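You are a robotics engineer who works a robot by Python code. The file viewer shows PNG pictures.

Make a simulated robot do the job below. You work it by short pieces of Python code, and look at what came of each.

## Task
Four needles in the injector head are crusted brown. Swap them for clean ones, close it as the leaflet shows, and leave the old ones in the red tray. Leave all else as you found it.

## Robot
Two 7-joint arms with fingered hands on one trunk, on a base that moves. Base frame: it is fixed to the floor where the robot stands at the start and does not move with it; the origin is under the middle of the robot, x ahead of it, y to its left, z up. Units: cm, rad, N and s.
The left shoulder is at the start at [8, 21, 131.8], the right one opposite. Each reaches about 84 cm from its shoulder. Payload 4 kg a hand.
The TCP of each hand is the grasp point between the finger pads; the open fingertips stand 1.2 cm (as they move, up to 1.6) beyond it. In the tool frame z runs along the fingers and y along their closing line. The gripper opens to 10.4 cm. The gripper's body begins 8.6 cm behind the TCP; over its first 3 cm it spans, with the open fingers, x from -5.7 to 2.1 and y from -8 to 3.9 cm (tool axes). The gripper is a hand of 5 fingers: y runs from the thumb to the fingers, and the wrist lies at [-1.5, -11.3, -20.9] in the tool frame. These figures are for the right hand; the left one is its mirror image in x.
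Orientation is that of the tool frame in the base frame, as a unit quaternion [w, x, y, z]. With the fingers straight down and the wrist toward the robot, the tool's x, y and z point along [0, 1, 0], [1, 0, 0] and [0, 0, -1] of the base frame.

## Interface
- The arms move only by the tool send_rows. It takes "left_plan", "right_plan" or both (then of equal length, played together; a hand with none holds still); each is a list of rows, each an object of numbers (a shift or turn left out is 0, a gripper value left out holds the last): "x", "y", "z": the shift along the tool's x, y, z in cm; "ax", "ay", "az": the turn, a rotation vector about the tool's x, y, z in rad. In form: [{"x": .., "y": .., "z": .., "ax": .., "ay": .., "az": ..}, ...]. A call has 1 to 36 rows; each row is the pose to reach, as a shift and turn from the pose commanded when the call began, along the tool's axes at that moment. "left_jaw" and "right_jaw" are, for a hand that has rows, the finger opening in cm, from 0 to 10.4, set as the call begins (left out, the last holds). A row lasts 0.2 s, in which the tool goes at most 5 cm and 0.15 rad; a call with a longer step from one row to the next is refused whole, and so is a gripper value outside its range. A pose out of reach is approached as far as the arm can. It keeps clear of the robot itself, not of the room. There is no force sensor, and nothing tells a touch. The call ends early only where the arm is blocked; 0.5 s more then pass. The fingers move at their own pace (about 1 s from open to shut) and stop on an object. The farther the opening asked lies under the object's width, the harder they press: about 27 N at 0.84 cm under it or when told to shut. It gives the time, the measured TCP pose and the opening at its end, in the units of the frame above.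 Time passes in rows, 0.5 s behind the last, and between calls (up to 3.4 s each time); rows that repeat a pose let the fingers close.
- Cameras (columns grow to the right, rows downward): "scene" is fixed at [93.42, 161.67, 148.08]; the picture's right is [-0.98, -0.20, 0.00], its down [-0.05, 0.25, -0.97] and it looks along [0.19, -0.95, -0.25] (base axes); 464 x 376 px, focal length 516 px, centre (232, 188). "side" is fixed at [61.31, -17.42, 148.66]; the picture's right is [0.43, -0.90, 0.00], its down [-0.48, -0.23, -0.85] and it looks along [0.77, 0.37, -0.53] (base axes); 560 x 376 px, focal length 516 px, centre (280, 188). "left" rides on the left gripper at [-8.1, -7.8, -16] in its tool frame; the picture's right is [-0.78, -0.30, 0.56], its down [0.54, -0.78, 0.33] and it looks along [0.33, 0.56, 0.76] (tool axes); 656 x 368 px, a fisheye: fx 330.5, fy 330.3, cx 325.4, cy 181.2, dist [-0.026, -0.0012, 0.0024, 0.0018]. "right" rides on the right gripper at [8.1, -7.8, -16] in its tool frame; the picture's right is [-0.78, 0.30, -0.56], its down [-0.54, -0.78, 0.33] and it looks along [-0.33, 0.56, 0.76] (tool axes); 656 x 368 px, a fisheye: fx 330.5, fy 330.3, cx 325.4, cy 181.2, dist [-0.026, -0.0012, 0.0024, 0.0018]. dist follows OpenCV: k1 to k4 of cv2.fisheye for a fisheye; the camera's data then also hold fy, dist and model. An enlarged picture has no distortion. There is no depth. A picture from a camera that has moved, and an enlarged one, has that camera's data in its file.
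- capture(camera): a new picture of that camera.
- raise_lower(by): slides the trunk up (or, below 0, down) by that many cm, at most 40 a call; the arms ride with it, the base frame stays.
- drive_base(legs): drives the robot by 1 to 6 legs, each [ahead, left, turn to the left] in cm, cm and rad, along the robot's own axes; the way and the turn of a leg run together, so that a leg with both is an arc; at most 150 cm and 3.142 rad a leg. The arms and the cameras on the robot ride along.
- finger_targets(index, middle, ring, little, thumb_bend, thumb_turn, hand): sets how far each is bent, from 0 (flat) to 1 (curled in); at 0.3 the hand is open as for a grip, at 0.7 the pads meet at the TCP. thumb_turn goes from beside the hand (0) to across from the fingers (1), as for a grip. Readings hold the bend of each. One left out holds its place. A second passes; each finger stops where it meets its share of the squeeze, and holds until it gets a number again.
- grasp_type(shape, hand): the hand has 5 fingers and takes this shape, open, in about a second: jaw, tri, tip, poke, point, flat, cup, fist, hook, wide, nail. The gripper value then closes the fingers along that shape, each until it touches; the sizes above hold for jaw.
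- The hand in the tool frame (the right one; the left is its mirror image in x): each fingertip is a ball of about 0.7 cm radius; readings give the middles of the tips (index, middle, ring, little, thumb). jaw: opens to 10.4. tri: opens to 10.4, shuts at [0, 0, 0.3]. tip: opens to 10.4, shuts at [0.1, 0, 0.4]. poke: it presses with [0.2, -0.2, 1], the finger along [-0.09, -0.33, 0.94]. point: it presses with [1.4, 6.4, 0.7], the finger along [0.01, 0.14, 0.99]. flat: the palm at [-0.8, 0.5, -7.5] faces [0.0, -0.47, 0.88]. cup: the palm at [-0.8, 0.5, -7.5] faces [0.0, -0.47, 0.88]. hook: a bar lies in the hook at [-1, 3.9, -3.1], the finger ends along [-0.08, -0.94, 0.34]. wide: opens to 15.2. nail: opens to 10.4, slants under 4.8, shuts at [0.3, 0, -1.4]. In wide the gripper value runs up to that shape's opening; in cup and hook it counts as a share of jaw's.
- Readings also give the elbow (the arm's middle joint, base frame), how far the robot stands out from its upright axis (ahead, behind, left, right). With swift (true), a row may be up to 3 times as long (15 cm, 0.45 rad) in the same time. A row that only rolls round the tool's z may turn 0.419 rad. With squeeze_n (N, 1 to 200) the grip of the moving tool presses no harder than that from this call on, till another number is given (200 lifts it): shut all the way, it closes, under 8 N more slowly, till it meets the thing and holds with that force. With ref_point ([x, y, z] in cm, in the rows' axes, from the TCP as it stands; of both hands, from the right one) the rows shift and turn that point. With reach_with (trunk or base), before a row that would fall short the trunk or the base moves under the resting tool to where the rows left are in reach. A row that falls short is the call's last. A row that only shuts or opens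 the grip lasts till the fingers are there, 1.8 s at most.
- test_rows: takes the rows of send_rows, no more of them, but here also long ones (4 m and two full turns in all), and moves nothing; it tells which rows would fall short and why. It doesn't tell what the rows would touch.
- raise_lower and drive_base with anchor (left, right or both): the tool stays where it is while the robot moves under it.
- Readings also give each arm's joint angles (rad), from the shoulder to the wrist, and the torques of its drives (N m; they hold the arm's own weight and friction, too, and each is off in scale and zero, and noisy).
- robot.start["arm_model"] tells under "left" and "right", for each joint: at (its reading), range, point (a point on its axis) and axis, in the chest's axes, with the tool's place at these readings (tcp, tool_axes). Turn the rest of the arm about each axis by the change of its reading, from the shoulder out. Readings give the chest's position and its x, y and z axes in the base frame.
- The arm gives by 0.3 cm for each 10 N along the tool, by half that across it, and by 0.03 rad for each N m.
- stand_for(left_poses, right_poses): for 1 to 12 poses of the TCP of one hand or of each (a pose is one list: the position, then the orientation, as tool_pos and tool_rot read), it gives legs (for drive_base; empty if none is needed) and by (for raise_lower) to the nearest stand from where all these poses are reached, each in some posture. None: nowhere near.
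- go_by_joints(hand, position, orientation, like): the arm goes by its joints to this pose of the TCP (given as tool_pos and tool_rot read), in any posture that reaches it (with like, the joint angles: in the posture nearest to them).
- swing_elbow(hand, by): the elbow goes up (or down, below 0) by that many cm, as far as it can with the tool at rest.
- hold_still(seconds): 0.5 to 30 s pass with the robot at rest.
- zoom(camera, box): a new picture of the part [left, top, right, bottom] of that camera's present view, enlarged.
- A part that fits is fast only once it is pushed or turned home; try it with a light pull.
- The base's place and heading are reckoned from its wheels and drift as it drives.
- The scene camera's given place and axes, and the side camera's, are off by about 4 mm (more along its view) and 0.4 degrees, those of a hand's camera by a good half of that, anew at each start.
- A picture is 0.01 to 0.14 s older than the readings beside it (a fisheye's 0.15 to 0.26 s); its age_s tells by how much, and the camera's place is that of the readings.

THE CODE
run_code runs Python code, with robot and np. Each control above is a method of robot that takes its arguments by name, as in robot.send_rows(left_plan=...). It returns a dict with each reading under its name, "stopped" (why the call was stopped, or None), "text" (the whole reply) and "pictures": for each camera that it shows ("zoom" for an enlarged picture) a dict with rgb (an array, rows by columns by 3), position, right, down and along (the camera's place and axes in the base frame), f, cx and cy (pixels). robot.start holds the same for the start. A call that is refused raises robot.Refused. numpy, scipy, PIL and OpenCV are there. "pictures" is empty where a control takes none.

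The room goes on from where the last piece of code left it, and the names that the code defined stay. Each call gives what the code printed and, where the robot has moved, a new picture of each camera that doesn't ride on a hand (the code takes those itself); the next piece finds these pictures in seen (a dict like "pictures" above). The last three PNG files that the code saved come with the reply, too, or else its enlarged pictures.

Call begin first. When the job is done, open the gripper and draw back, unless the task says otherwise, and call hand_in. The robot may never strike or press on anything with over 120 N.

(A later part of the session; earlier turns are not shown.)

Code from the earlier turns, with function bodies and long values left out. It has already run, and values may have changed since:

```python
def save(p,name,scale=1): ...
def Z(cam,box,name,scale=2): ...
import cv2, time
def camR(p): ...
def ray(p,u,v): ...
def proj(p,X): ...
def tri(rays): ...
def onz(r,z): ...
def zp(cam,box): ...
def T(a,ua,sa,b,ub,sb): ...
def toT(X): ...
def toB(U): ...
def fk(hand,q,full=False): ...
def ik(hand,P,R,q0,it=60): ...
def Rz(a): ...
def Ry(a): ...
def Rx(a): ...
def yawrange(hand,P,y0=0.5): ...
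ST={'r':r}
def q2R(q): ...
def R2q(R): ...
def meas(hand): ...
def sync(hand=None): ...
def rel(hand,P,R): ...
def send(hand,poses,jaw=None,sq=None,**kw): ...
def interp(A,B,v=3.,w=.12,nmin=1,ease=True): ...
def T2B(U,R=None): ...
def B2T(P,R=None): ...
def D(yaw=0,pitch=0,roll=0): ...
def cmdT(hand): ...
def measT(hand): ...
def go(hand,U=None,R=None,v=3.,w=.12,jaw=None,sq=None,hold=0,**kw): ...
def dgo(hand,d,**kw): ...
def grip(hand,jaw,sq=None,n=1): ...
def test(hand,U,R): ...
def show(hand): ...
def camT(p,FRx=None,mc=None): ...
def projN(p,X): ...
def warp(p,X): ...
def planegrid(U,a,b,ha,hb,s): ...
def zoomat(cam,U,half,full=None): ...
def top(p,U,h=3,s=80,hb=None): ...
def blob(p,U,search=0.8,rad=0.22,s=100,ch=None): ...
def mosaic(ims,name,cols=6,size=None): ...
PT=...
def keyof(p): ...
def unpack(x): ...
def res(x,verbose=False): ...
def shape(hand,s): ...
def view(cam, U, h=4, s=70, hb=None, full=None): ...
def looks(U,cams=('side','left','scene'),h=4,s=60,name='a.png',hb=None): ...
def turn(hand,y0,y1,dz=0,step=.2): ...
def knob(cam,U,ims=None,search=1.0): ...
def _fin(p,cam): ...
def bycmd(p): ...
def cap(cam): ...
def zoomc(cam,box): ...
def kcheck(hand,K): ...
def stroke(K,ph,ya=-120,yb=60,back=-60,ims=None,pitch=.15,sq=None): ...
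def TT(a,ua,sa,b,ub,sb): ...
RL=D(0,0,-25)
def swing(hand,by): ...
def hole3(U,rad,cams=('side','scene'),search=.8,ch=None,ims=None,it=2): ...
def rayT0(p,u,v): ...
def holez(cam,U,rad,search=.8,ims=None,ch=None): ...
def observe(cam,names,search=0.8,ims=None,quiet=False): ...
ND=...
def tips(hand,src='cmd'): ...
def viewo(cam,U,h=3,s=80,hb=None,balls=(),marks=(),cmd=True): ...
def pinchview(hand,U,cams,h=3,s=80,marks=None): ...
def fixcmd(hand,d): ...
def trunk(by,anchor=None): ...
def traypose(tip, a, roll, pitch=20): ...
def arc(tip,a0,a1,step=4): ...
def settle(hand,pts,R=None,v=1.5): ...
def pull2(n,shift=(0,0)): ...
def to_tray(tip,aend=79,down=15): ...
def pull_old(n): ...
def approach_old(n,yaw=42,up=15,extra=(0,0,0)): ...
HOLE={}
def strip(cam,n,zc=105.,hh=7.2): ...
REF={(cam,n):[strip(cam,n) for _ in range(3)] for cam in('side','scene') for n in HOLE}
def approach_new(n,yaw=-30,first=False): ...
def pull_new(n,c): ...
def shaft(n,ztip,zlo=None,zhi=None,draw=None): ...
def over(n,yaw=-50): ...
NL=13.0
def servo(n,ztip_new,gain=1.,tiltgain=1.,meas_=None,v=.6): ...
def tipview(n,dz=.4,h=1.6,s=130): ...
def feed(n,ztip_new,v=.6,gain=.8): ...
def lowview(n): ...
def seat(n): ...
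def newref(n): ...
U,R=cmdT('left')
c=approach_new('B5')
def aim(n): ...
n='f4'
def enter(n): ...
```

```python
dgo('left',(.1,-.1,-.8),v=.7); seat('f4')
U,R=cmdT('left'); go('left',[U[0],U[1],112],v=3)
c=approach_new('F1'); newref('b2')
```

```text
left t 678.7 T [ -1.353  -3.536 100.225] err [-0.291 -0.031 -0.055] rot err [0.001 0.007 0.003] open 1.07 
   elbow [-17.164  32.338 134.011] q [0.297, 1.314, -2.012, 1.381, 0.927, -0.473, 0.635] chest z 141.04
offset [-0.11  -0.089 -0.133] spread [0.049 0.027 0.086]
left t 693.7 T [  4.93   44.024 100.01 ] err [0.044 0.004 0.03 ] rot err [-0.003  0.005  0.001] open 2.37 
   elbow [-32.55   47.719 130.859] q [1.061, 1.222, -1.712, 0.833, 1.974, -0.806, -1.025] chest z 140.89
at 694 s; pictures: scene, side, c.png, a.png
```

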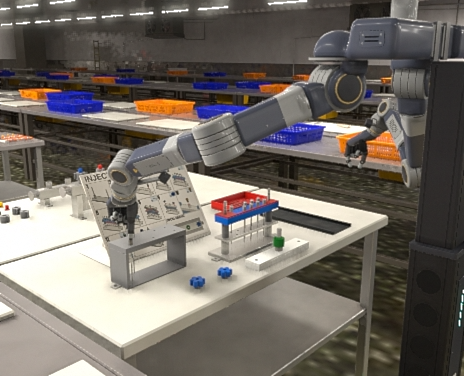

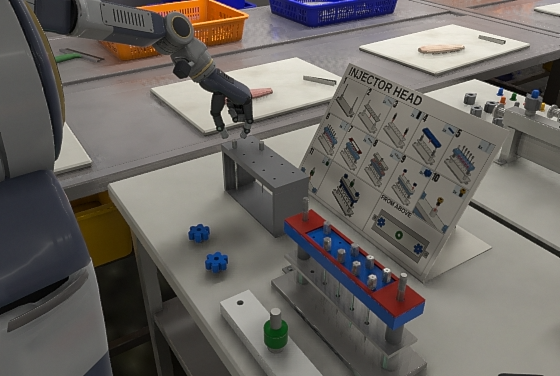

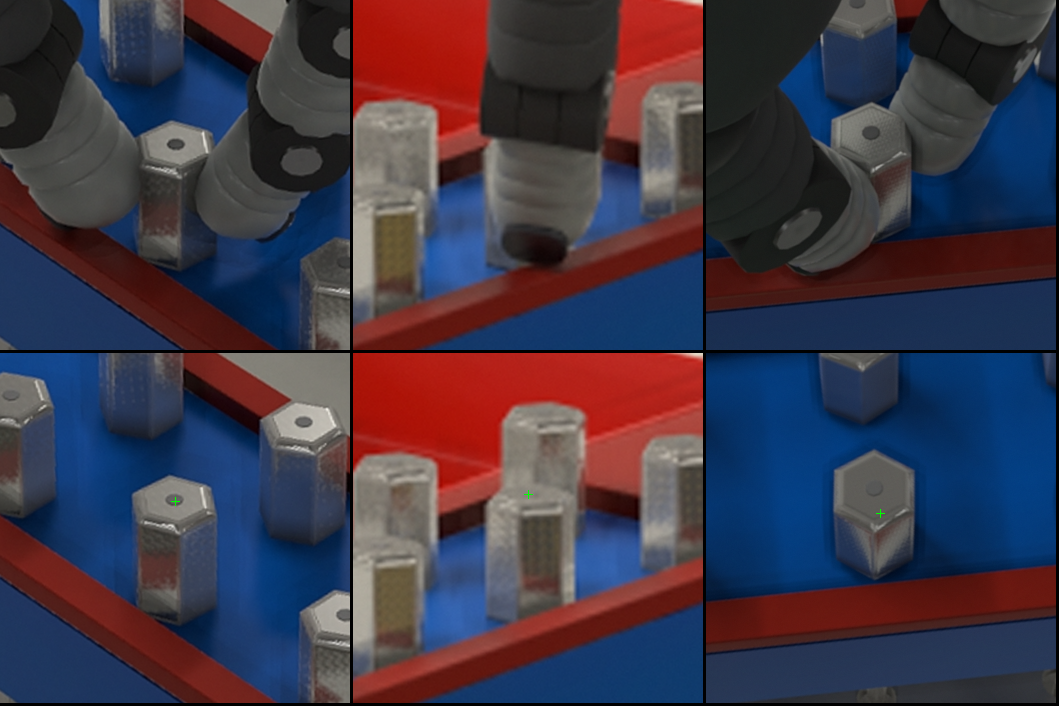

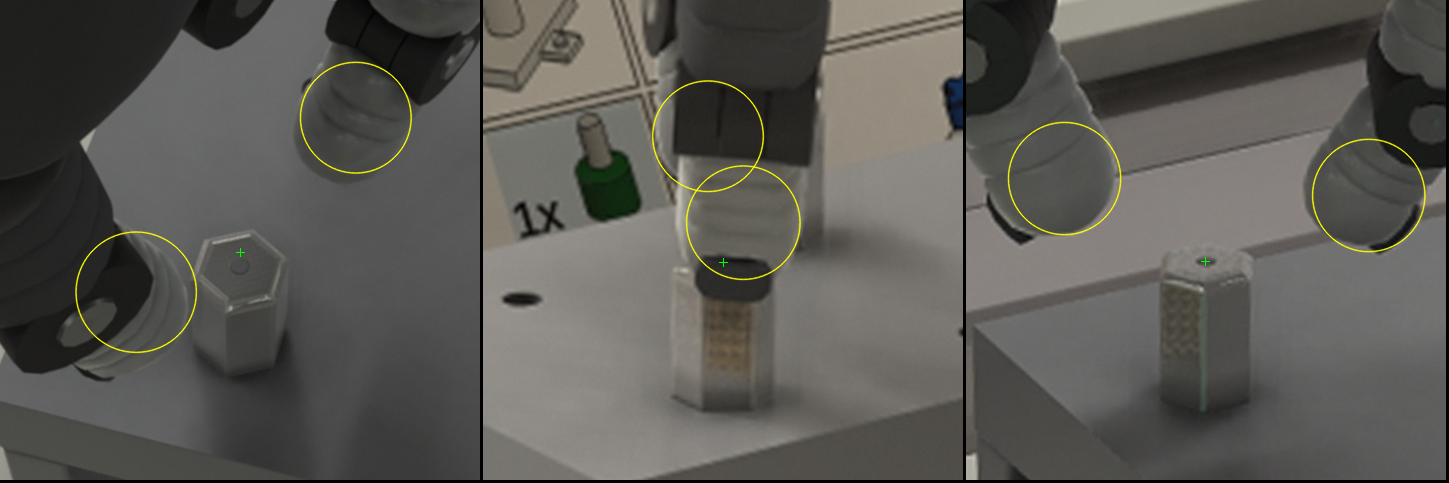

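```python
pull_new('F1',c+[0,0,-.02]); n='b2'; aim(n)
```

```text
left t 694.8 T [ 4.828 44.054 98.42 ] err [-0.059  0.034  0.01 ] rot err [-0.003  0.005  0.001] open 2.37 
   elbow [-32.284  47.261 129.569] q [1.045, 1.187, -1.696, 0.787, 1.97, -0.803, -1.066] chest z 140.89
0.95 [-0.19, 1.11, 0.38] [0.06, -1.34, 0.27]
0.95 [-0.19, 1.11, 0.38] [-0.09, -1.24, 0.29]
left t 702.4 T [  4.763  44.116 111.52 ] err [-0.123  0.096  0.11 ] rot err [-0.001  0.004  0.001] open 0.99 
   elbow [-33.913  49.925 137.117] q [1.138, 1.456, -1.693, 1.031, 1.998, -0.916, -0.826] chest z 140.85
0.99 [-0.2, 0.99, 0.44] [-0.22, -1.3, 0.2]
offset [-0.094 -0.118  0.091] spread [0.074 0.052 0.145]
left t 711.6 T [  1.463   3.432 113.765] err [ 0.154  0.143 -0.035] rot err [-0.001  0.001  0.001] open 0.75 
   elbow [-19.233  37.362 145.388] q [0.482, 1.695, -1.93, 1.52, 1.607, -0.581, 0.176] chest z 141.03
b2 tip off [0.144 0.152] at hole [0.17  0.171] head off [0.002 0.045] tilt [-0.011 -0.009] scores [np.float64(0.7), np.float64(0.75)]
b2 tip off [0.074 0.031] at hole [0.085 0.033] head off [0.006 0.02 ] tilt [-0.005 -0.001] scores [np.float64(0.67), np.float64(0.75)]
b2 tip off [-0.033  0.055] at hole [-0.033  0.057] head off [-0.033  0.034] tilt [ 0.    -0.002] scores [np.float64(0.67), np.float64(0.76)]
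b2 tip off [ 0.079 -0.029] at hole [ 0.079 -0.028] head off [ 0.088 -0.039] tilt [ 0.001 -0.001] scores [np.float64(0.67), np.float64(0.74)]
b2 tip off [-0.085 -0.029] at hole [-0.088 -0.026] head off [ 0.025 -0.112] tilt [ 0.009 -0.007] scores [np.float64(0.68), np.float64(0.75)]
left t 715.5 T [  1.383   3.347 111.845] err [ 0.132  0.135 -0.055] rot err [ 0.     0.001 -0.001] open 0.79 
   elbow [-19.126  37.45  143.828] q [0.475, 1.642, -1.943, 1.491, 1.597, -0.565, 0.157] chest z 141.03
at 715 s; pictures: scene, side, a.png, b.png, c.png
```

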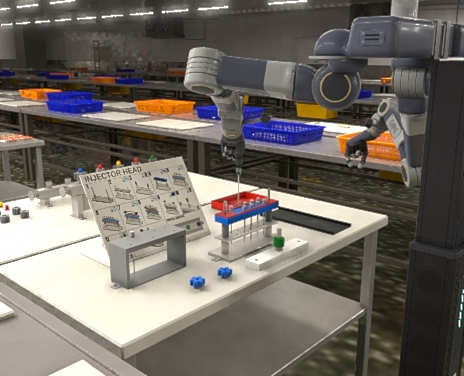

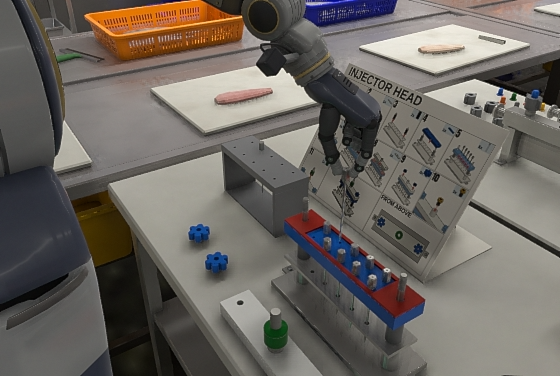

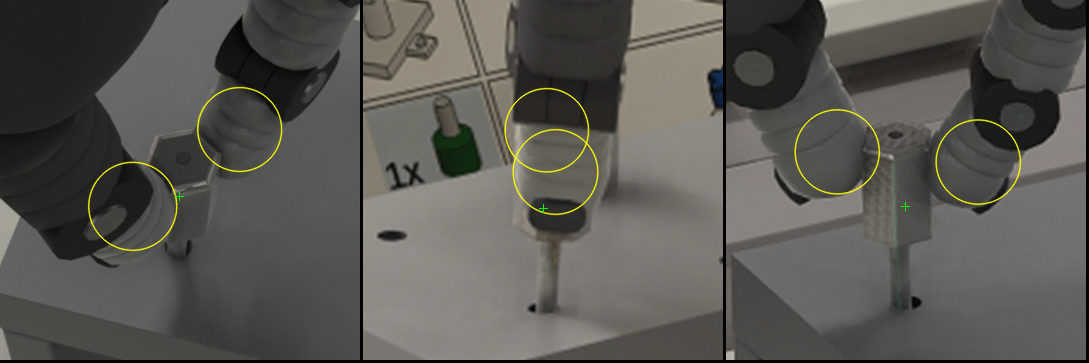

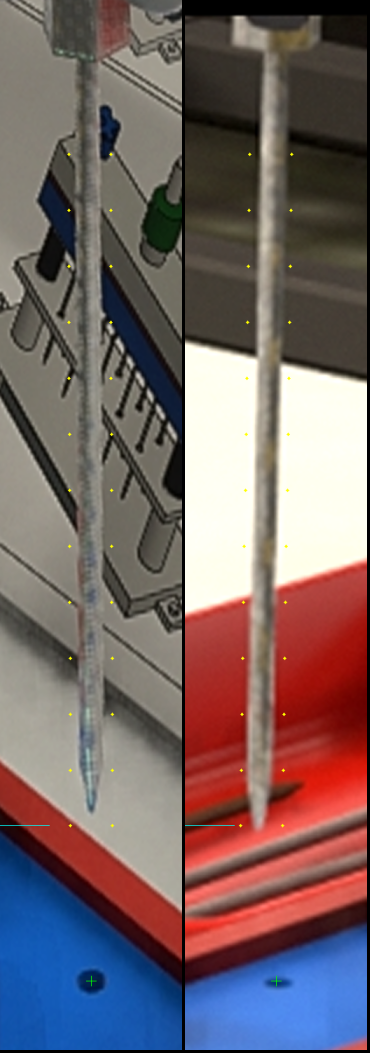

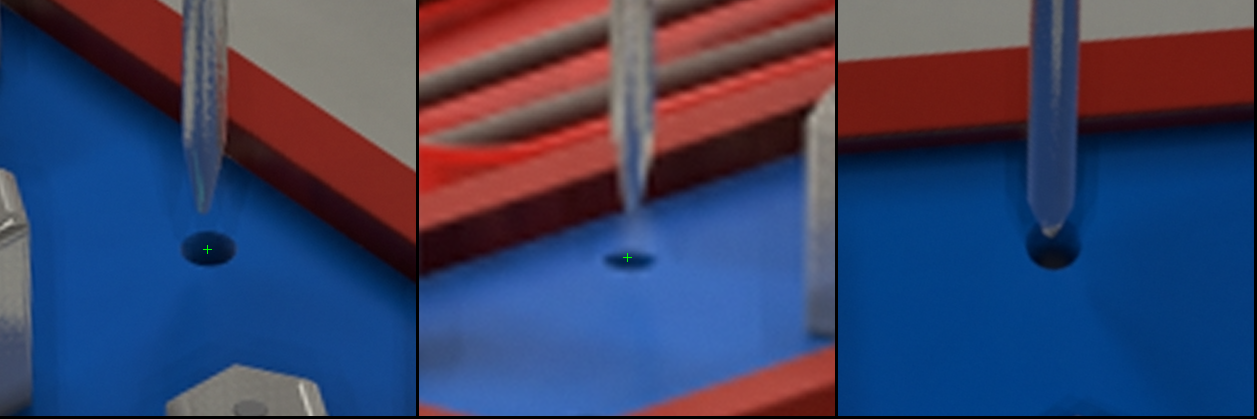

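```python
enter(n)
```

```text
b2 tip off [-0.085 -0.029] at hole [-0.088 -0.026] head off [ 0.025 -0.112] tilt [ 0.009 -0.007] scores [np.float64(0.68), np.float64(0.75)]
b2 tip off [-0.149  0.067] at hole [-0.146  0.062] head off [-0.067 -0.068] tilt [ 0.007 -0.011] scores [np.float64(0.68), np.float64(0.75)]
Traceback (most recent call last):
  File "code71", line 1, in <module>
    enter(n)
    ~~~~~^^^
  File "code68", line 11, in enter
    if np.linalg.norm(e)>.15: raise RuntimeError('look')
                              ^^^^^^^^^^^^^^^^^^^^^^^^^^
RuntimeError: look
at 716 s; pictures: scene, side, a.png
```

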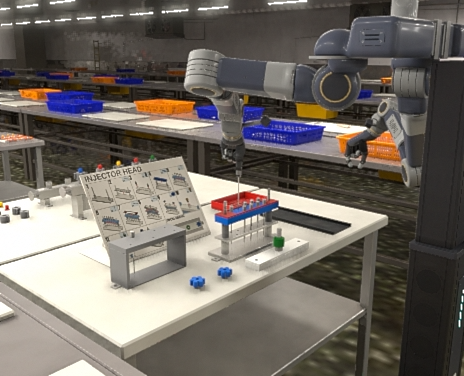

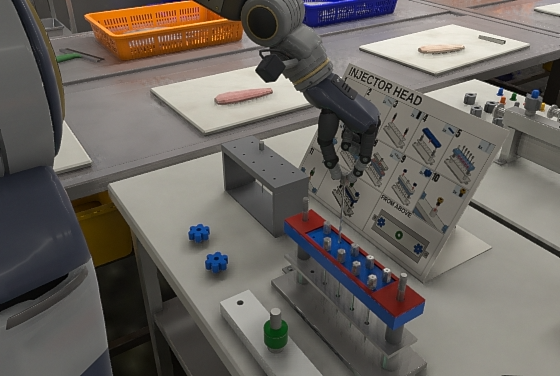

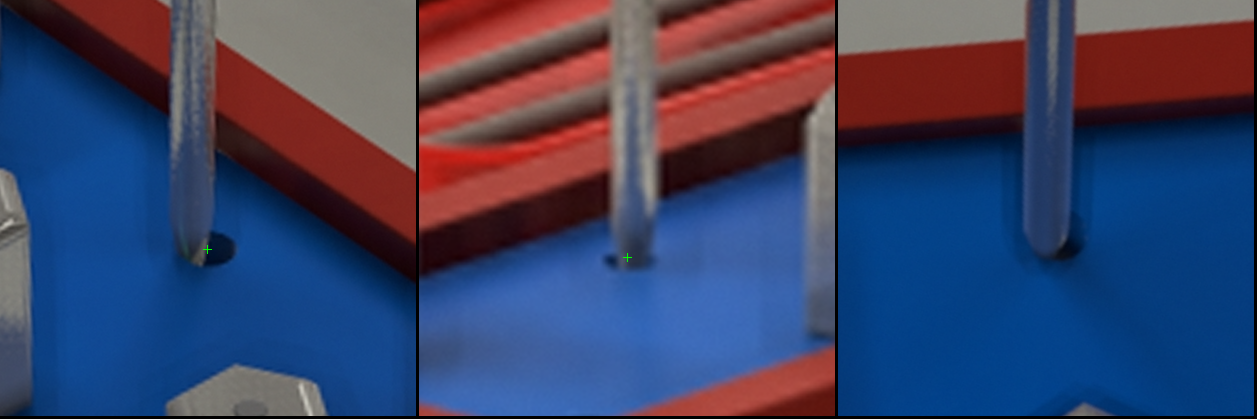

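```python
dgo('left',(.12,-.02,-.4),v=.4)
m=shaft(n,cmdT('left')[0][2]-NL); mosaic(tipview(n),'a.png')
assert np.linalg.norm(m[0](HOLE[n][2])-HOLE[n][:2])<.15
feed(n,96.8,v=.5); feed(n,95.0); feed(n,92.2); feed(n,90.6,v=.5); show('left'); print(ST['r']['left_fingertips'])
mosaic(lowview(n),'b.png')
```

```text
b2 tip off [-0.086  0.025] at hole [-0.075  0.02 ] head off [ 0.058 -0.05 ] tilt [ 0.012 -0.006] scores [np.float64(0.69), np.float64(0.75)]
b2 tip off [-0.084  0.024] at hole [-0.074  0.019] head off [ 0.057 -0.05 ] tilt [ 0.011 -0.006] scores [np.float64(0.69), np.float64(0.75)]
b2 tip off [-0.05  0.02] at hole [-0.038 -0.   ] head off [ 0.034 -0.122] tilt [ 0.007 -0.011] scores [np.float64(0.66), np.float64(0.76)]
b2 tip off [-0.092  0.005] at hole [-0.036  0.013] head off [0.1   0.035] tilt [0.015 0.002] scores [np.float64(0.69), np.float64(0.75)]
b2 tip off [-0.009 -0.081] at hole [-0.062  0.006] head off [-0.111  0.089] tilt [-0.008  0.014] scores [np.float64(0.73), np.float64(0.73)]
left t 722.7 T [  1.306   3.377 103.665] err [-0.112  0.133  0.065] rot err [ 0.     0.001 -0.001] open 0.82 
   elbow [-18.122  36.198 138.888] q [0.426, 1.482, -2.056, 1.382, 1.471, -0.436, 0.175] chest z 140.81
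[[-0.09, 1.06, 0.43], [0.77, -0.27, -5.95], [2.45, -0.39, -6.62], [3.75, -0.63, -7.05], [-0.07, -1.05, 0.31]]
at 723 s; pictures: scene, side, a.png, b.png
```

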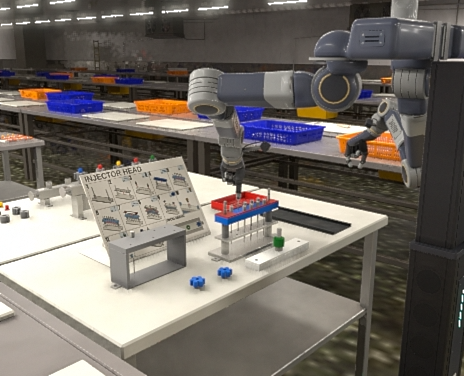

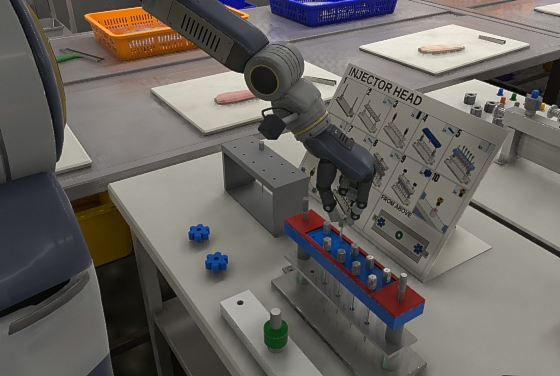

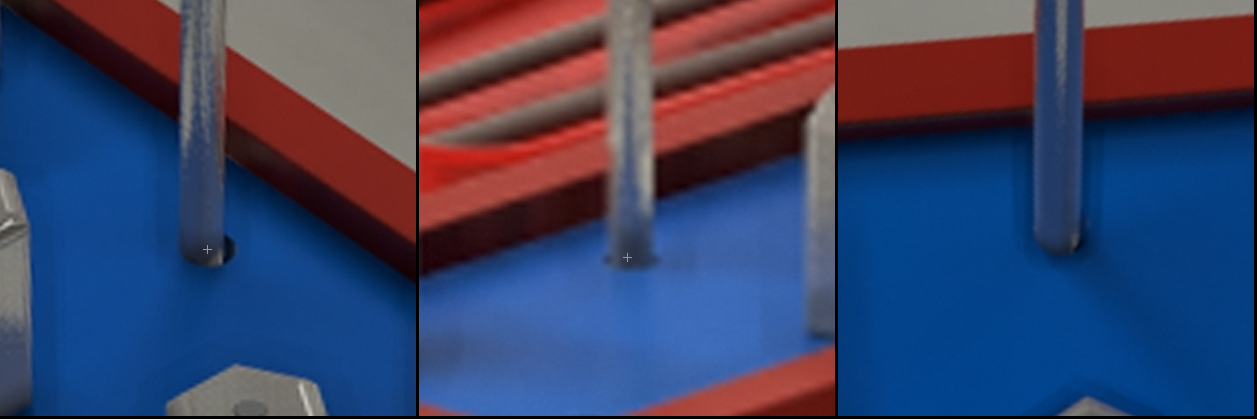

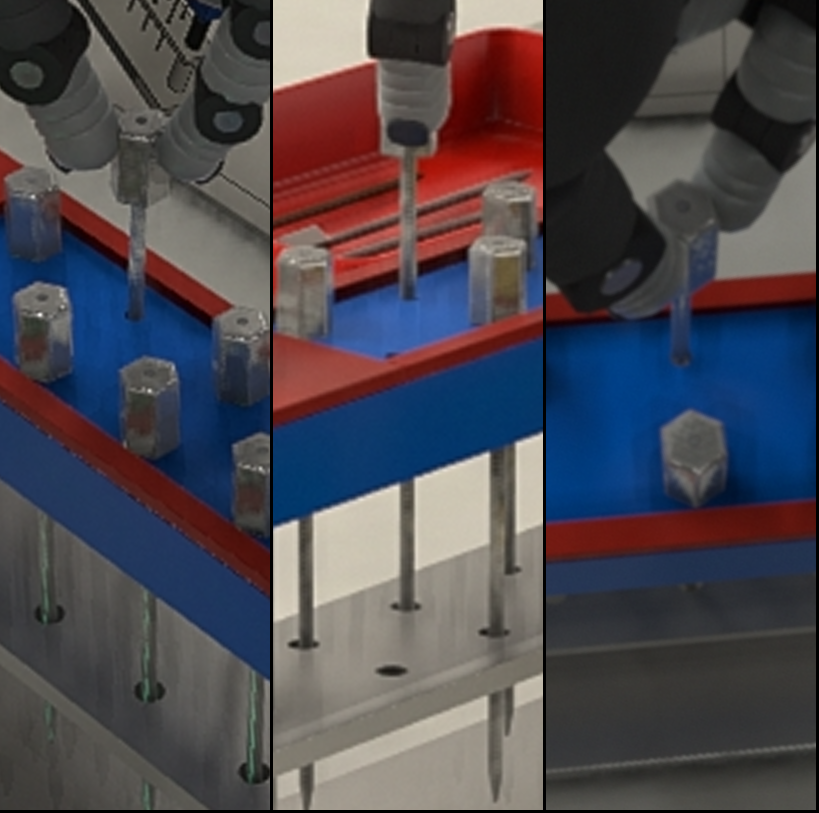

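```python
dgo('left',(-.08,.06,-.8),v=.7); seat('b2')
U,R=cmdT('left'); go('left',[U[0],U[1],112],v=3)
c=approach_new('B2'); newref('f1')
```

```text
left t 725.1 T [  1.451   3.476 100.235] err [ 0.113  0.171 -0.045] rot err [-0.001 -0.    -0.003] open 0.94 
   elbow [-18.082  35.553 136.679] q [0.41, 1.398, -2.089, 1.312, 1.44, -0.384, 0.147] chest z 141.13
offset [ 0.075  0.153 -0.04 ] spread [0.072 0.06  0.063]
left t 739.3 T [  9.299  40.061 100.11 ] err [-0.002  0.046  0.13 ] rot err [-0.001 -0.002 -0.003] open 2.11 
   elbow [-28.672  45.133 130.488] q [0.897, 1.229, -1.696, 0.737, 1.979, -0.771, -0.965] chest z 140.59
at 739 s; pictures: scene, side, c.png, a.png
```

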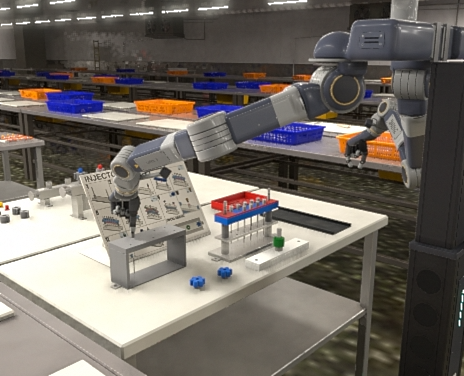

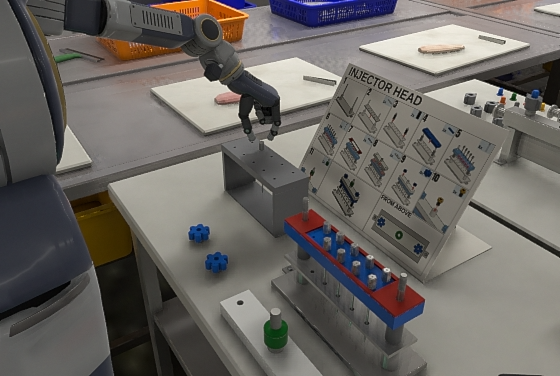

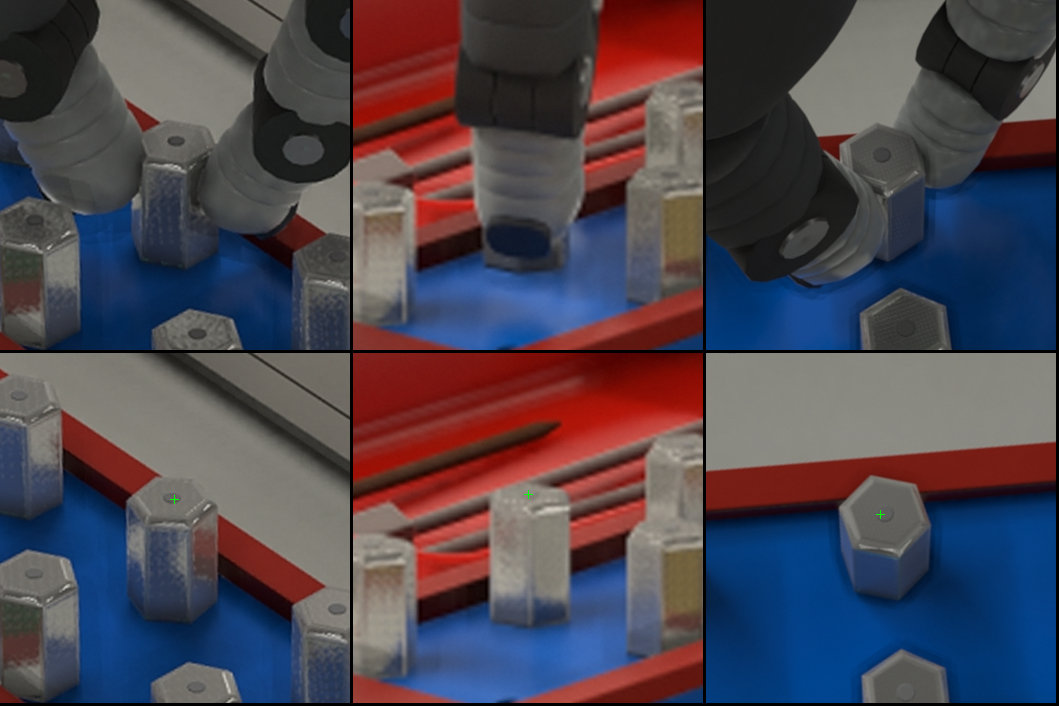

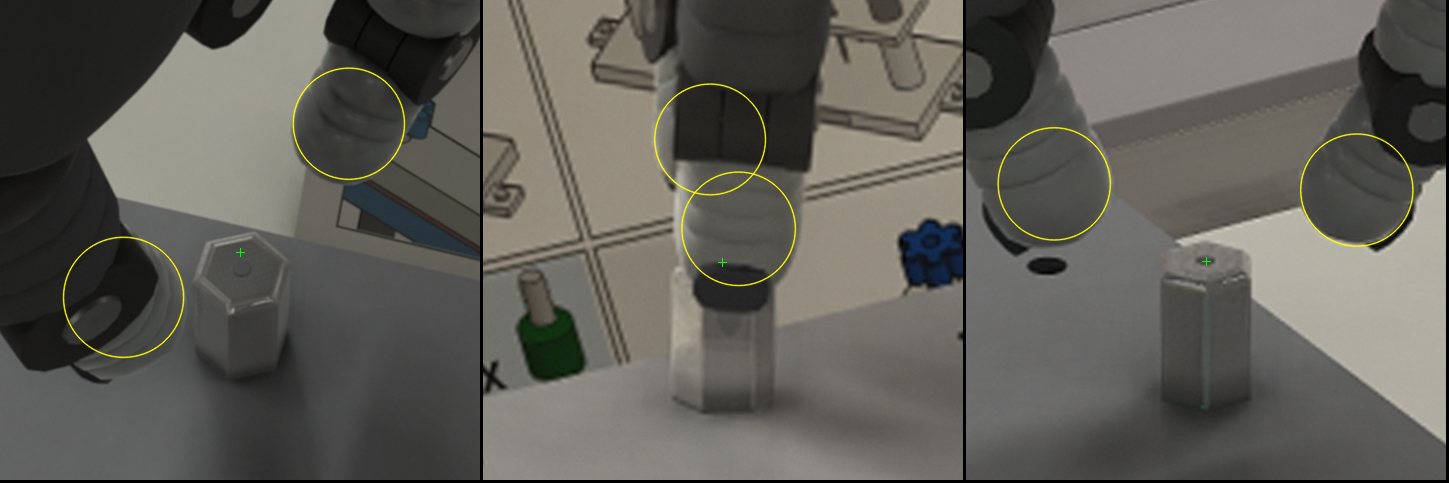

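```python
def over(n,yaw=-50,zc=119):
    U,R=cmdT('left'); go('left',[U[0],U[1],zc],v=2)
    c=HOLE[n].copy(); c[:2]+=.1*np.array([np.cos(np.radians(yaw)),np.sin(np.radians(yaw))])
    go('left',[c[0],c[1],zc],D(yaw),v=3)
    settle('left',[[c[0],c[1],z] for z in(116.5,115)])
    go('left',[c[0],c[1],113.8],v=.8,hold=2); show('left')
pull_new('B2',c+[0.03,-.03,-.02]); n='f1'; aim(n)
```

```text
left t 740.6 T [ 9.329 39.95  98.36 ] err [-0.002 -0.035 -0.05 ] rot err [-0.001 -0.002 -0.003] open 2.11 
   elbow [-28.054  44.35  129.698] q [0.871, 1.192, -1.676, 0.682, 1.979, -0.766, -1.012] chest z 140.59
0.85 [0.01, 1.21, 0.37] [0.04, -1.12, 0.23]
0.85 [0.01, 1.21, 0.37] [0.04, -1.22, 0.26]
left t 748.3 T [  9.351  39.947 111.32 ] err [ 0.02  -0.038 -0.09 ] rot err [-0.004 -0.002 -0.001] open 0.84 
   elbow [-29.822  48.008 137.036] q [0.981, 1.457, -1.693, 0.948, 1.979, -0.88, -0.752] chest z 140.63
0.84 [-0.14, 1.09, 0.38] [-0.05, -1.07, 0.35]
offset [-0.009  0.116  0.119] spread [0.029 0.047 0.015]
left t 757.2 T [ -1.247   6.58  113.674] err [ 0.043 -0.128 -0.126] rot err [ 0.    -0.001  0.005] open 1.0 
   elbow [-21.335  40.777 144.426] q [0.627, 1.693, -1.885, 1.667, 1.536, -0.609, 0.204] chest z 140.35
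f1 tip off [-0.312 -0.213] at hole [-0.354 -0.209] head off [-0.08  -0.234] tilt [ 0.019 -0.002] scores [np.float64(0.61), np.float64(0.81)]
f1 tip off [-0.011 -0.009] at hole [-0.008  0.003] head off [-0.028 -0.078] tilt [-0.001 -0.006] scores [np.float64(0.66), np.float64(0.78)]
f1 tip off [-0.111  0.292] at hole [-0.122  0.306] head off [-0.008  0.155] tilt [ 0.008 -0.011] scores [np.float64(0.67), np.float64(0.79)]
f1 tip off [ 0.051 -0.18 ] at hole [ 0.047 -0.177] head off [ 0.116 -0.231] tilt [ 0.005 -0.004] scores [np.float64(0.63), np.float64(0.75)]
f1 tip off [0.104 0.113] at hole [0.104 0.114] head off [0.134 0.038] tilt [ 0.002 -0.006] scores [np.float64(0.61), np.float64(0.76)]
left t 762.2 T [ -1.095   6.883 111.844] err [ 0.096 -0.086 -0.056] rot err [ 0.     0.003 -0.001] open 1.03 
   elbow [-21.919  41.614 143.076] q [0.639, 1.648, -1.923, 1.662, 1.468, -0.553, 0.209] chest z 140.33
at 762 s; pictures: scene, side, a.png, b.png, c.png
```

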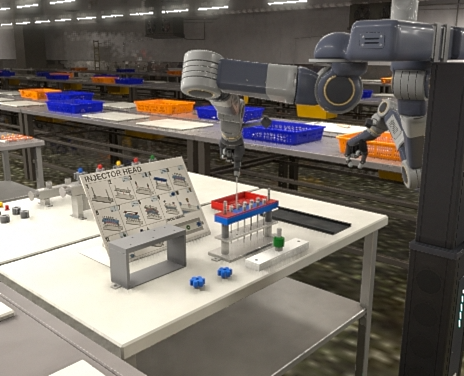

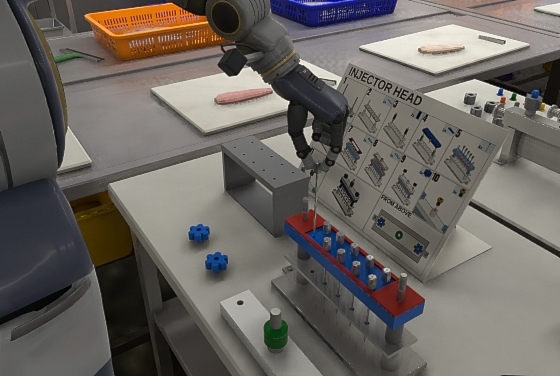

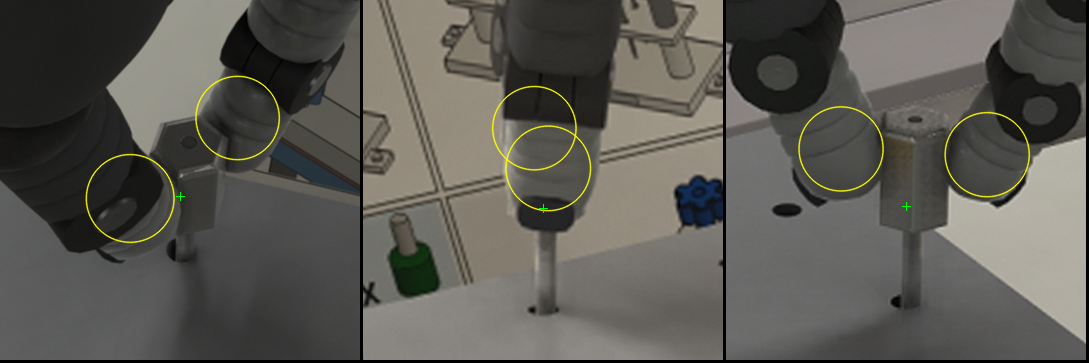

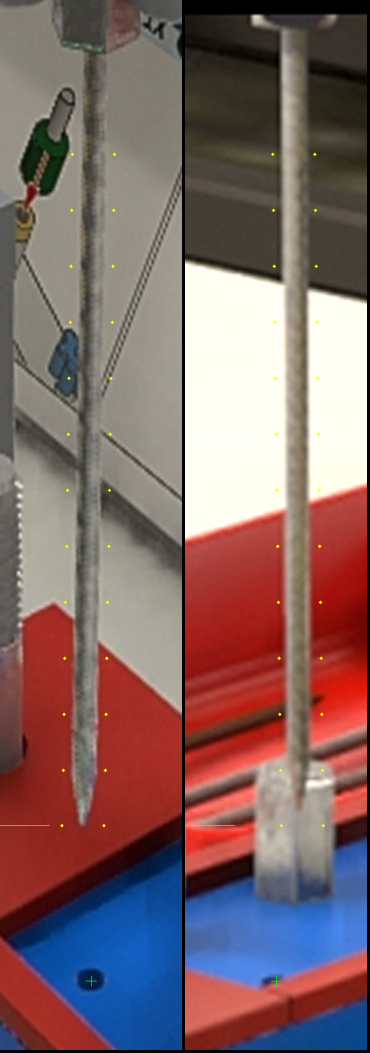

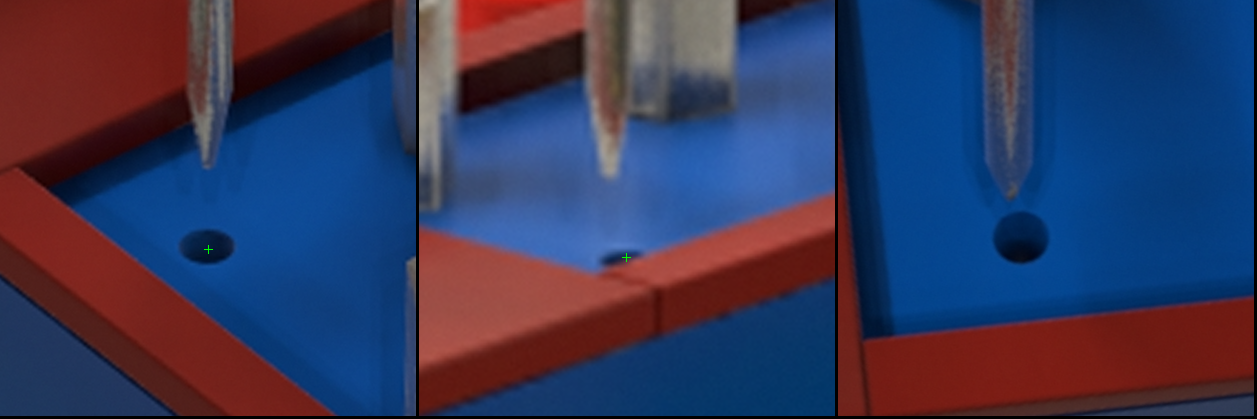

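```python
NL=12.75
servo(n,98.9,gain=.6,tiltgain=0)
for k in range(5):
    m=shaft(n,cmdT('left')[0][2]-NL); e=m[0](HOLE[n][2])-HOLE[n][:2]
    if np.linalg.norm(e)<.1: break
    servo(n,98.9,gain=.6,tiltgain=0,meas_=m)
else: raise RuntimeError('not aligned')
servo(n,98.1,gain=.5,tiltgain=0,v=.5,meas_=m)
m=shaft(n,cmdT('left')[0][2]-NL); mosaic(tipview(n),'a.png')
```

```text
f1 tip off [0.088 0.112] at hole [0.085 0.115] head off [0.153 0.039] tilt [ 0.005 -0.006] scores [np.float64(0.6), np.float64(0.76)]
f1 tip off [-0.018  0.072] at hole [-0.019  0.074] head off [ 0.012 -0.024] tilt [ 0.002 -0.008] scores [np.float64(0.67), np.float64(0.76)]
f1 tip off [-0.082 -0.035] at hole [-0.078 -0.037] head off [ 0.028 -0.096] tilt [ 0.009 -0.005] scores [np.float64(0.65), np.float64(0.73)]
at 764 s; pictures: scene, side, a.png
```

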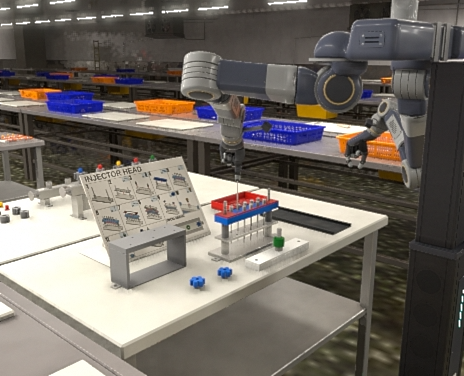

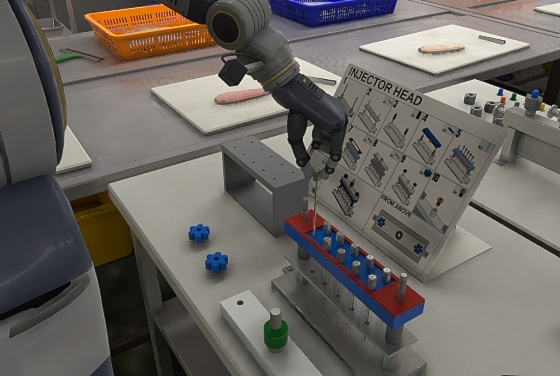

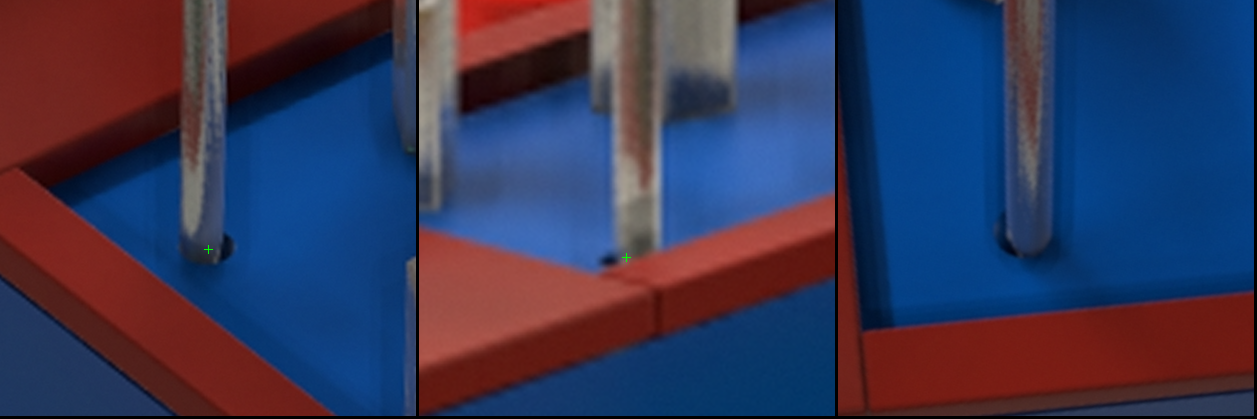

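```python
feed(n,97.0,v=.5,gain=.6); feed(n,95.0,gain=.6); feed(n,92.2,gain=.6); feed(n,90.6,v=.5,gain=.6); show('left'); print(ST['r']['left_fingertips'])
mosaic(lowview(n),'b.png')
```

```text
f1 tip off [-0.088 -0.027] at hole [-0.083 -0.03 ] head off [ 0.029 -0.097] tilt [ 0.009 -0.006] scores [np.float64(0.64), np.float64(0.73)]
f1 tip off [-0.054  0.049] at hole [-0.063  0.035] head off [-0.12  -0.061] tilt [-0.005 -0.009] scores [np.float64(0.63), np.float64(0.7)]
f1 tip off [-0.06   0.061] at hole [-0.01   0.049] head off [0.114 0.019] tilt [ 0.014 -0.003] scores [np.float64(0.63), np.float64(0.66)]
f1 tip off [-0.069  0.232] at hole [0.01  0.084] head off [ 0.085 -0.055] tilt [ 0.012 -0.023] scores [np.float64(0.73), np.float64(0.57)]
left t 769.5 T [ -1.488   6.967 103.294] err [-0.211  0.023 -0.056] rot err [-0.001  0.002  0.001] open 1.0 
   elbow [-20.811  40.156 138.636] q [0.593, 1.47, -2.066, 1.557, 1.248, -0.421, 0.291] chest z 140.37
[[-0.12, 1.14, 0.27], [0.81, -0.21, -5.83], [2.49, -0.43, -6.49], [3.7, -0.6, -7.03], [-0.09, -1.07, 0.26]]
at 770 s; pictures: scene, side, b.png
```

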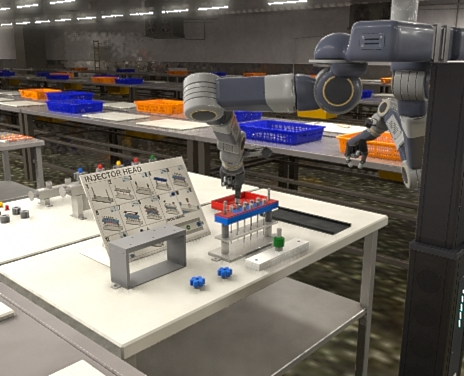

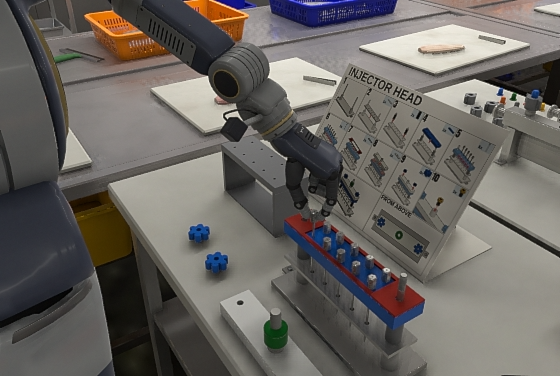

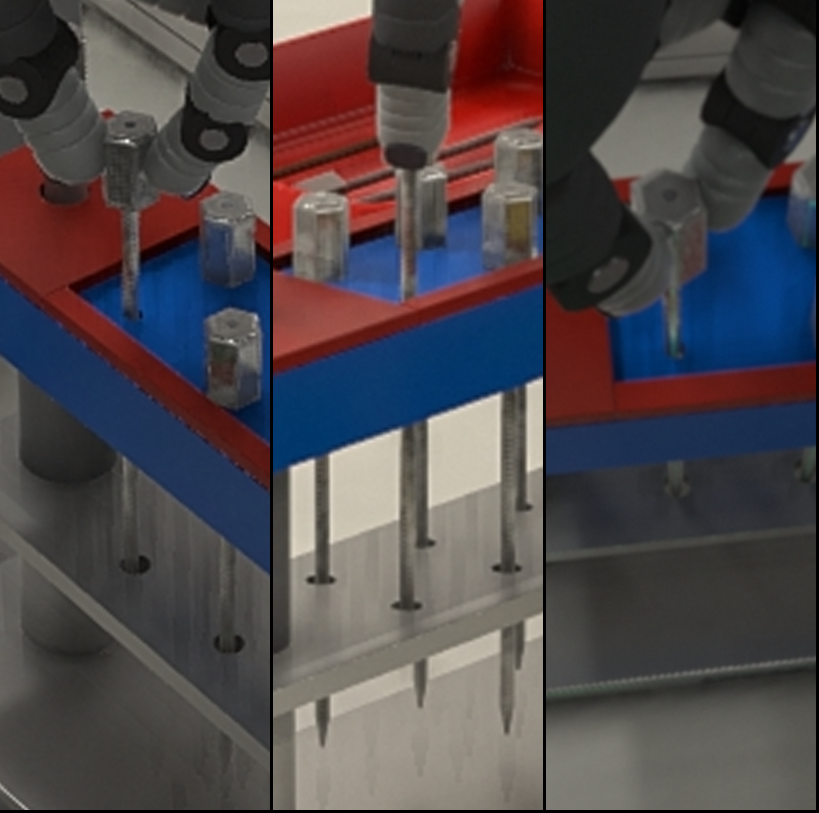

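```python
dgo('left',(.07,-.07,-.8),v=.7); seat('f1')
go('left',(3,9,114),D(0),v=3); show('left')
p=zoomat('side',(0,0,100),10); im1,_=top(p,(0,0,100.35),13.5,42,4)
p=zoomat('left',(0,0,100),14); im2,_=top(p,(0,0,98.87),13.5,42,4)
for U in ND.values(): cv2.drawMarker(im1,(int((13.5-U[1])*42),int((4-U[0])*42)),(255,255,0),cv2.MARKER_CROSS,8,1)
mosaic([im1,im2],'a.png',1)
mosaic([view('scene',(0,0,94),10,55,8)],'b.png',1)
```

```text
left t 771.8 T [ -1.251   6.841 100.234] err [-0.044 -0.033 -0.046] rot err [ 0.     0.003 -0.001] open 1.0 
   elbow [-20.911  39.929 135.977] q [0.578, 1.389, -2.089, 1.491, 1.194, -0.391, 0.284] chest z 140.37
left t 778.5 T [  3.066   8.901 113.898] err [ 0.066 -0.099 -0.102] rot err [0.004 0.002 0.   ] open 2.03 
   elbow [-18.641  37.383 142.977] q [0.471, 1.646, -1.841, 1.642, 0.965, -1.096, 1.389] chest z 140.54
at 779 s; pictures: scene, side, c.png, a.png, b.png
```

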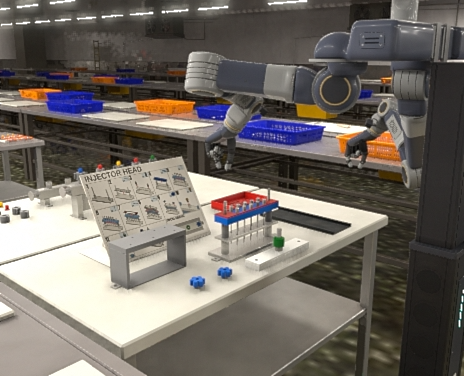

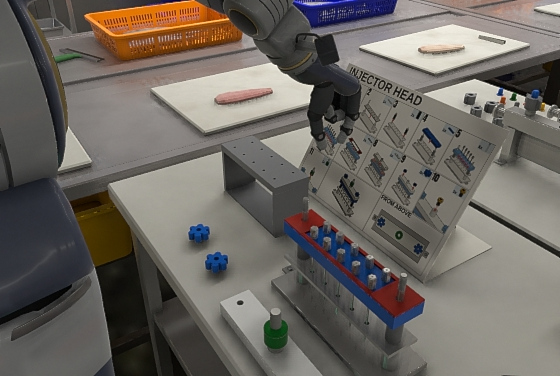

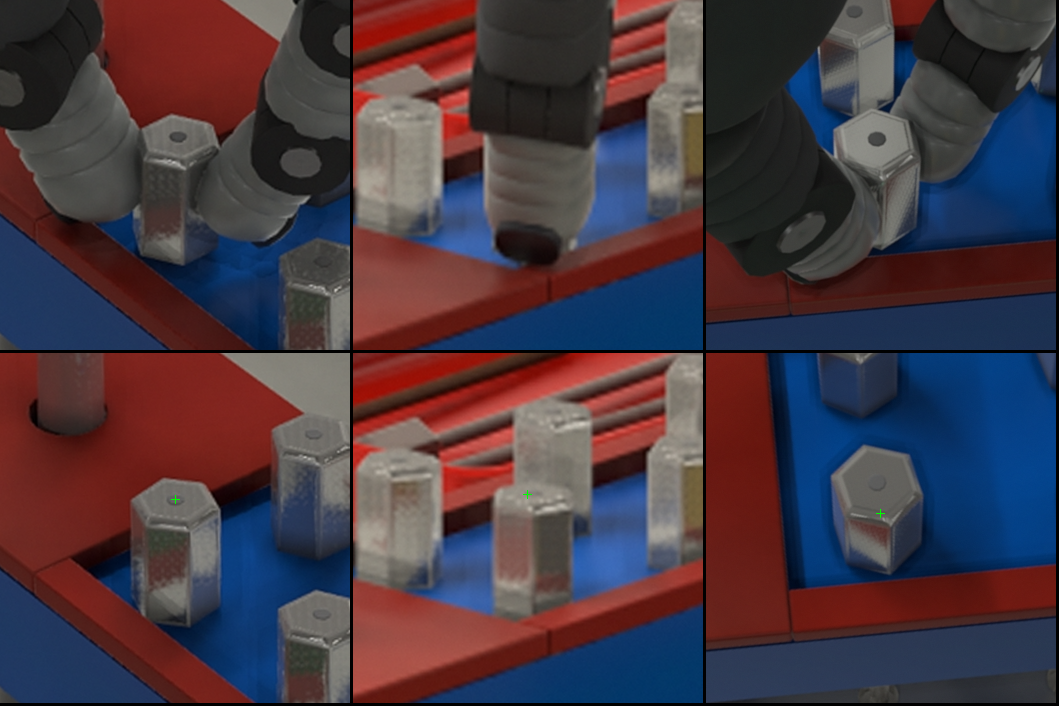

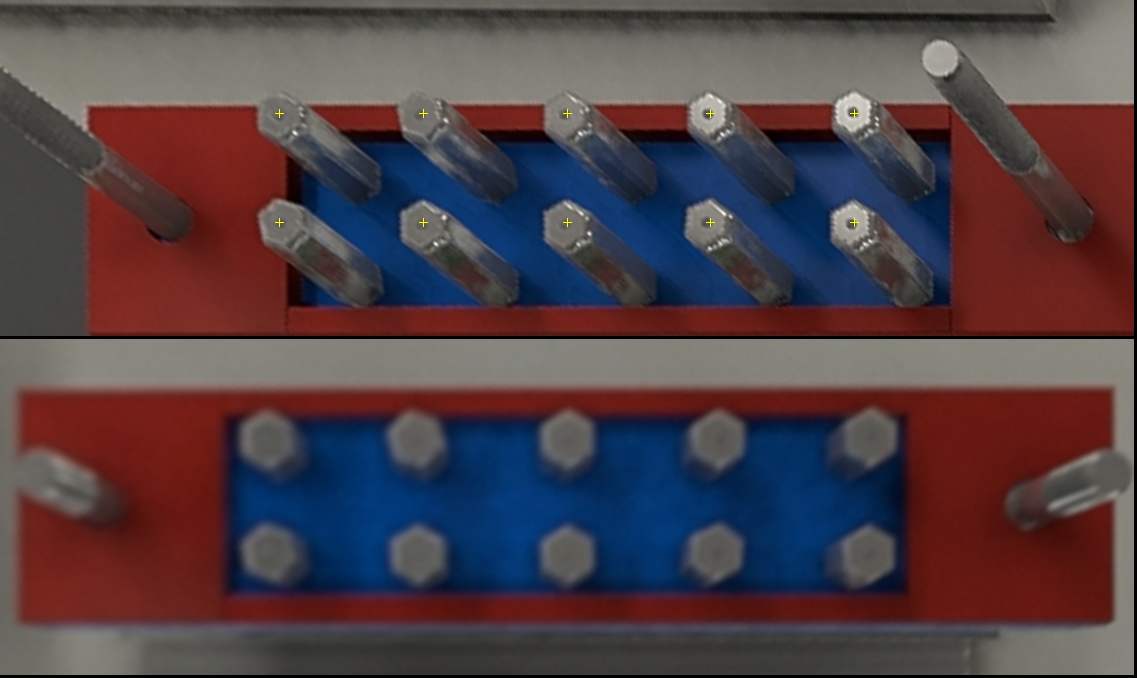

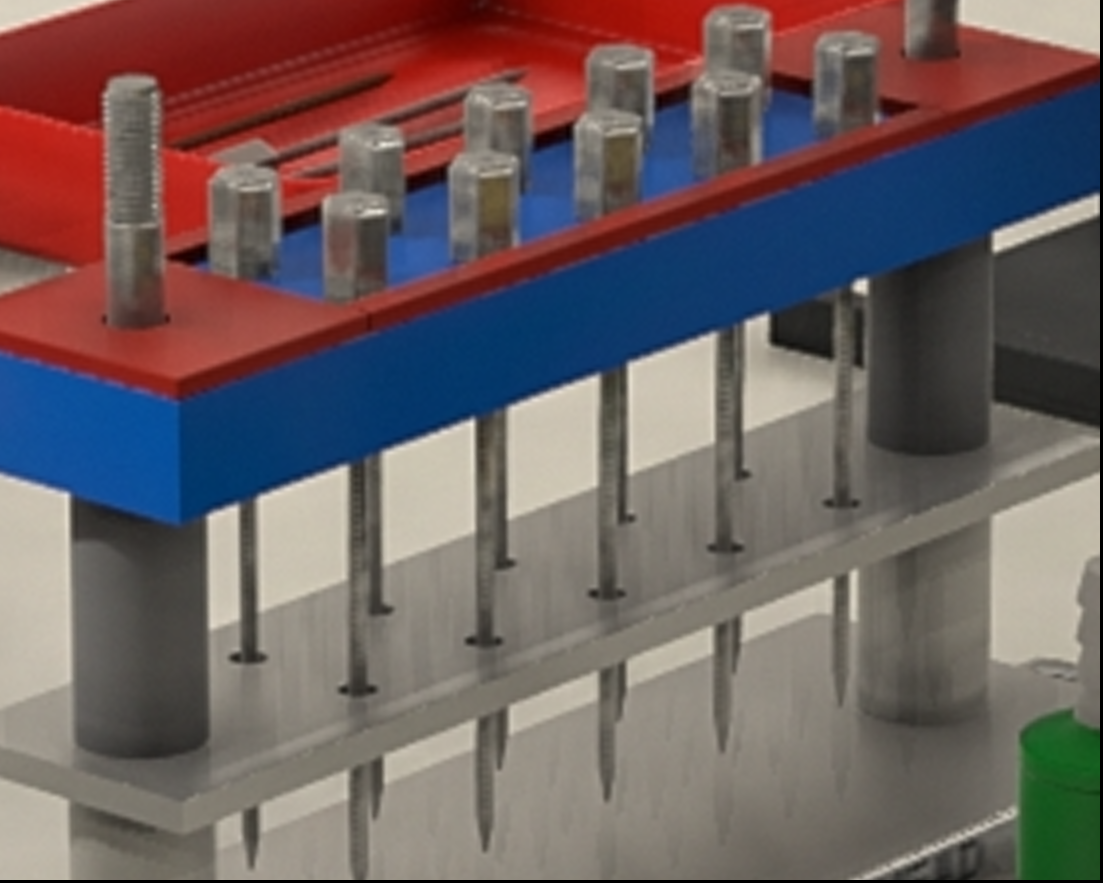

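```python
print(hole3(PT['LL'],.58), holez('scene',PT['LR'],.58))
shape('left','tri'); grip('left',7.8,sq=200,n=2)
go('left',(-12.9,1.5,108),RL,v=3); show('left')
settle('left',[(-12.9,.9,98),(-12.9,.6,93),(-12.9,.4,89.5)],v=2)
go('left',(-12.92,.28,86.5),v=1,hold=1); show('left')
looks((-13,0,89),h=7,s=36,name='a.png')
```

```text
(array([-12.95 ,  10.927,  87.104]), [0.004, 0.004]) (array([-13.053, -11.107,  87.1  ]), (np.float32(0.5618623), np.float32(0.58064514)))
left t 783.1 T [-12.947   1.393 108.02 ] err [-0.047 -0.107  0.02 ] rot err [0.001 0.002 0.   ] open 7.6 
   elbow [-23.614  41.193 130.988] q [0.675, 1.236, -2.039, 2.108, 0.283, -1.066, 1.976] chest z 140.49
offset [-0.077 -0.223 -0.142] spread [0.071 0.058 0.156]
left t 788.9 T [-13.012   0.335  86.571] err [-0.092  0.055  0.071] rot err [ 0.001  0.001 -0.001] open 7.6 
   elbow [-28.488  36.542 119.587] q [0.667, 0.763, -2.285, 1.454, -0.288, -0.696, 2.18] chest z 140.4
at 789 s; pictures: scene, side, a.png
```

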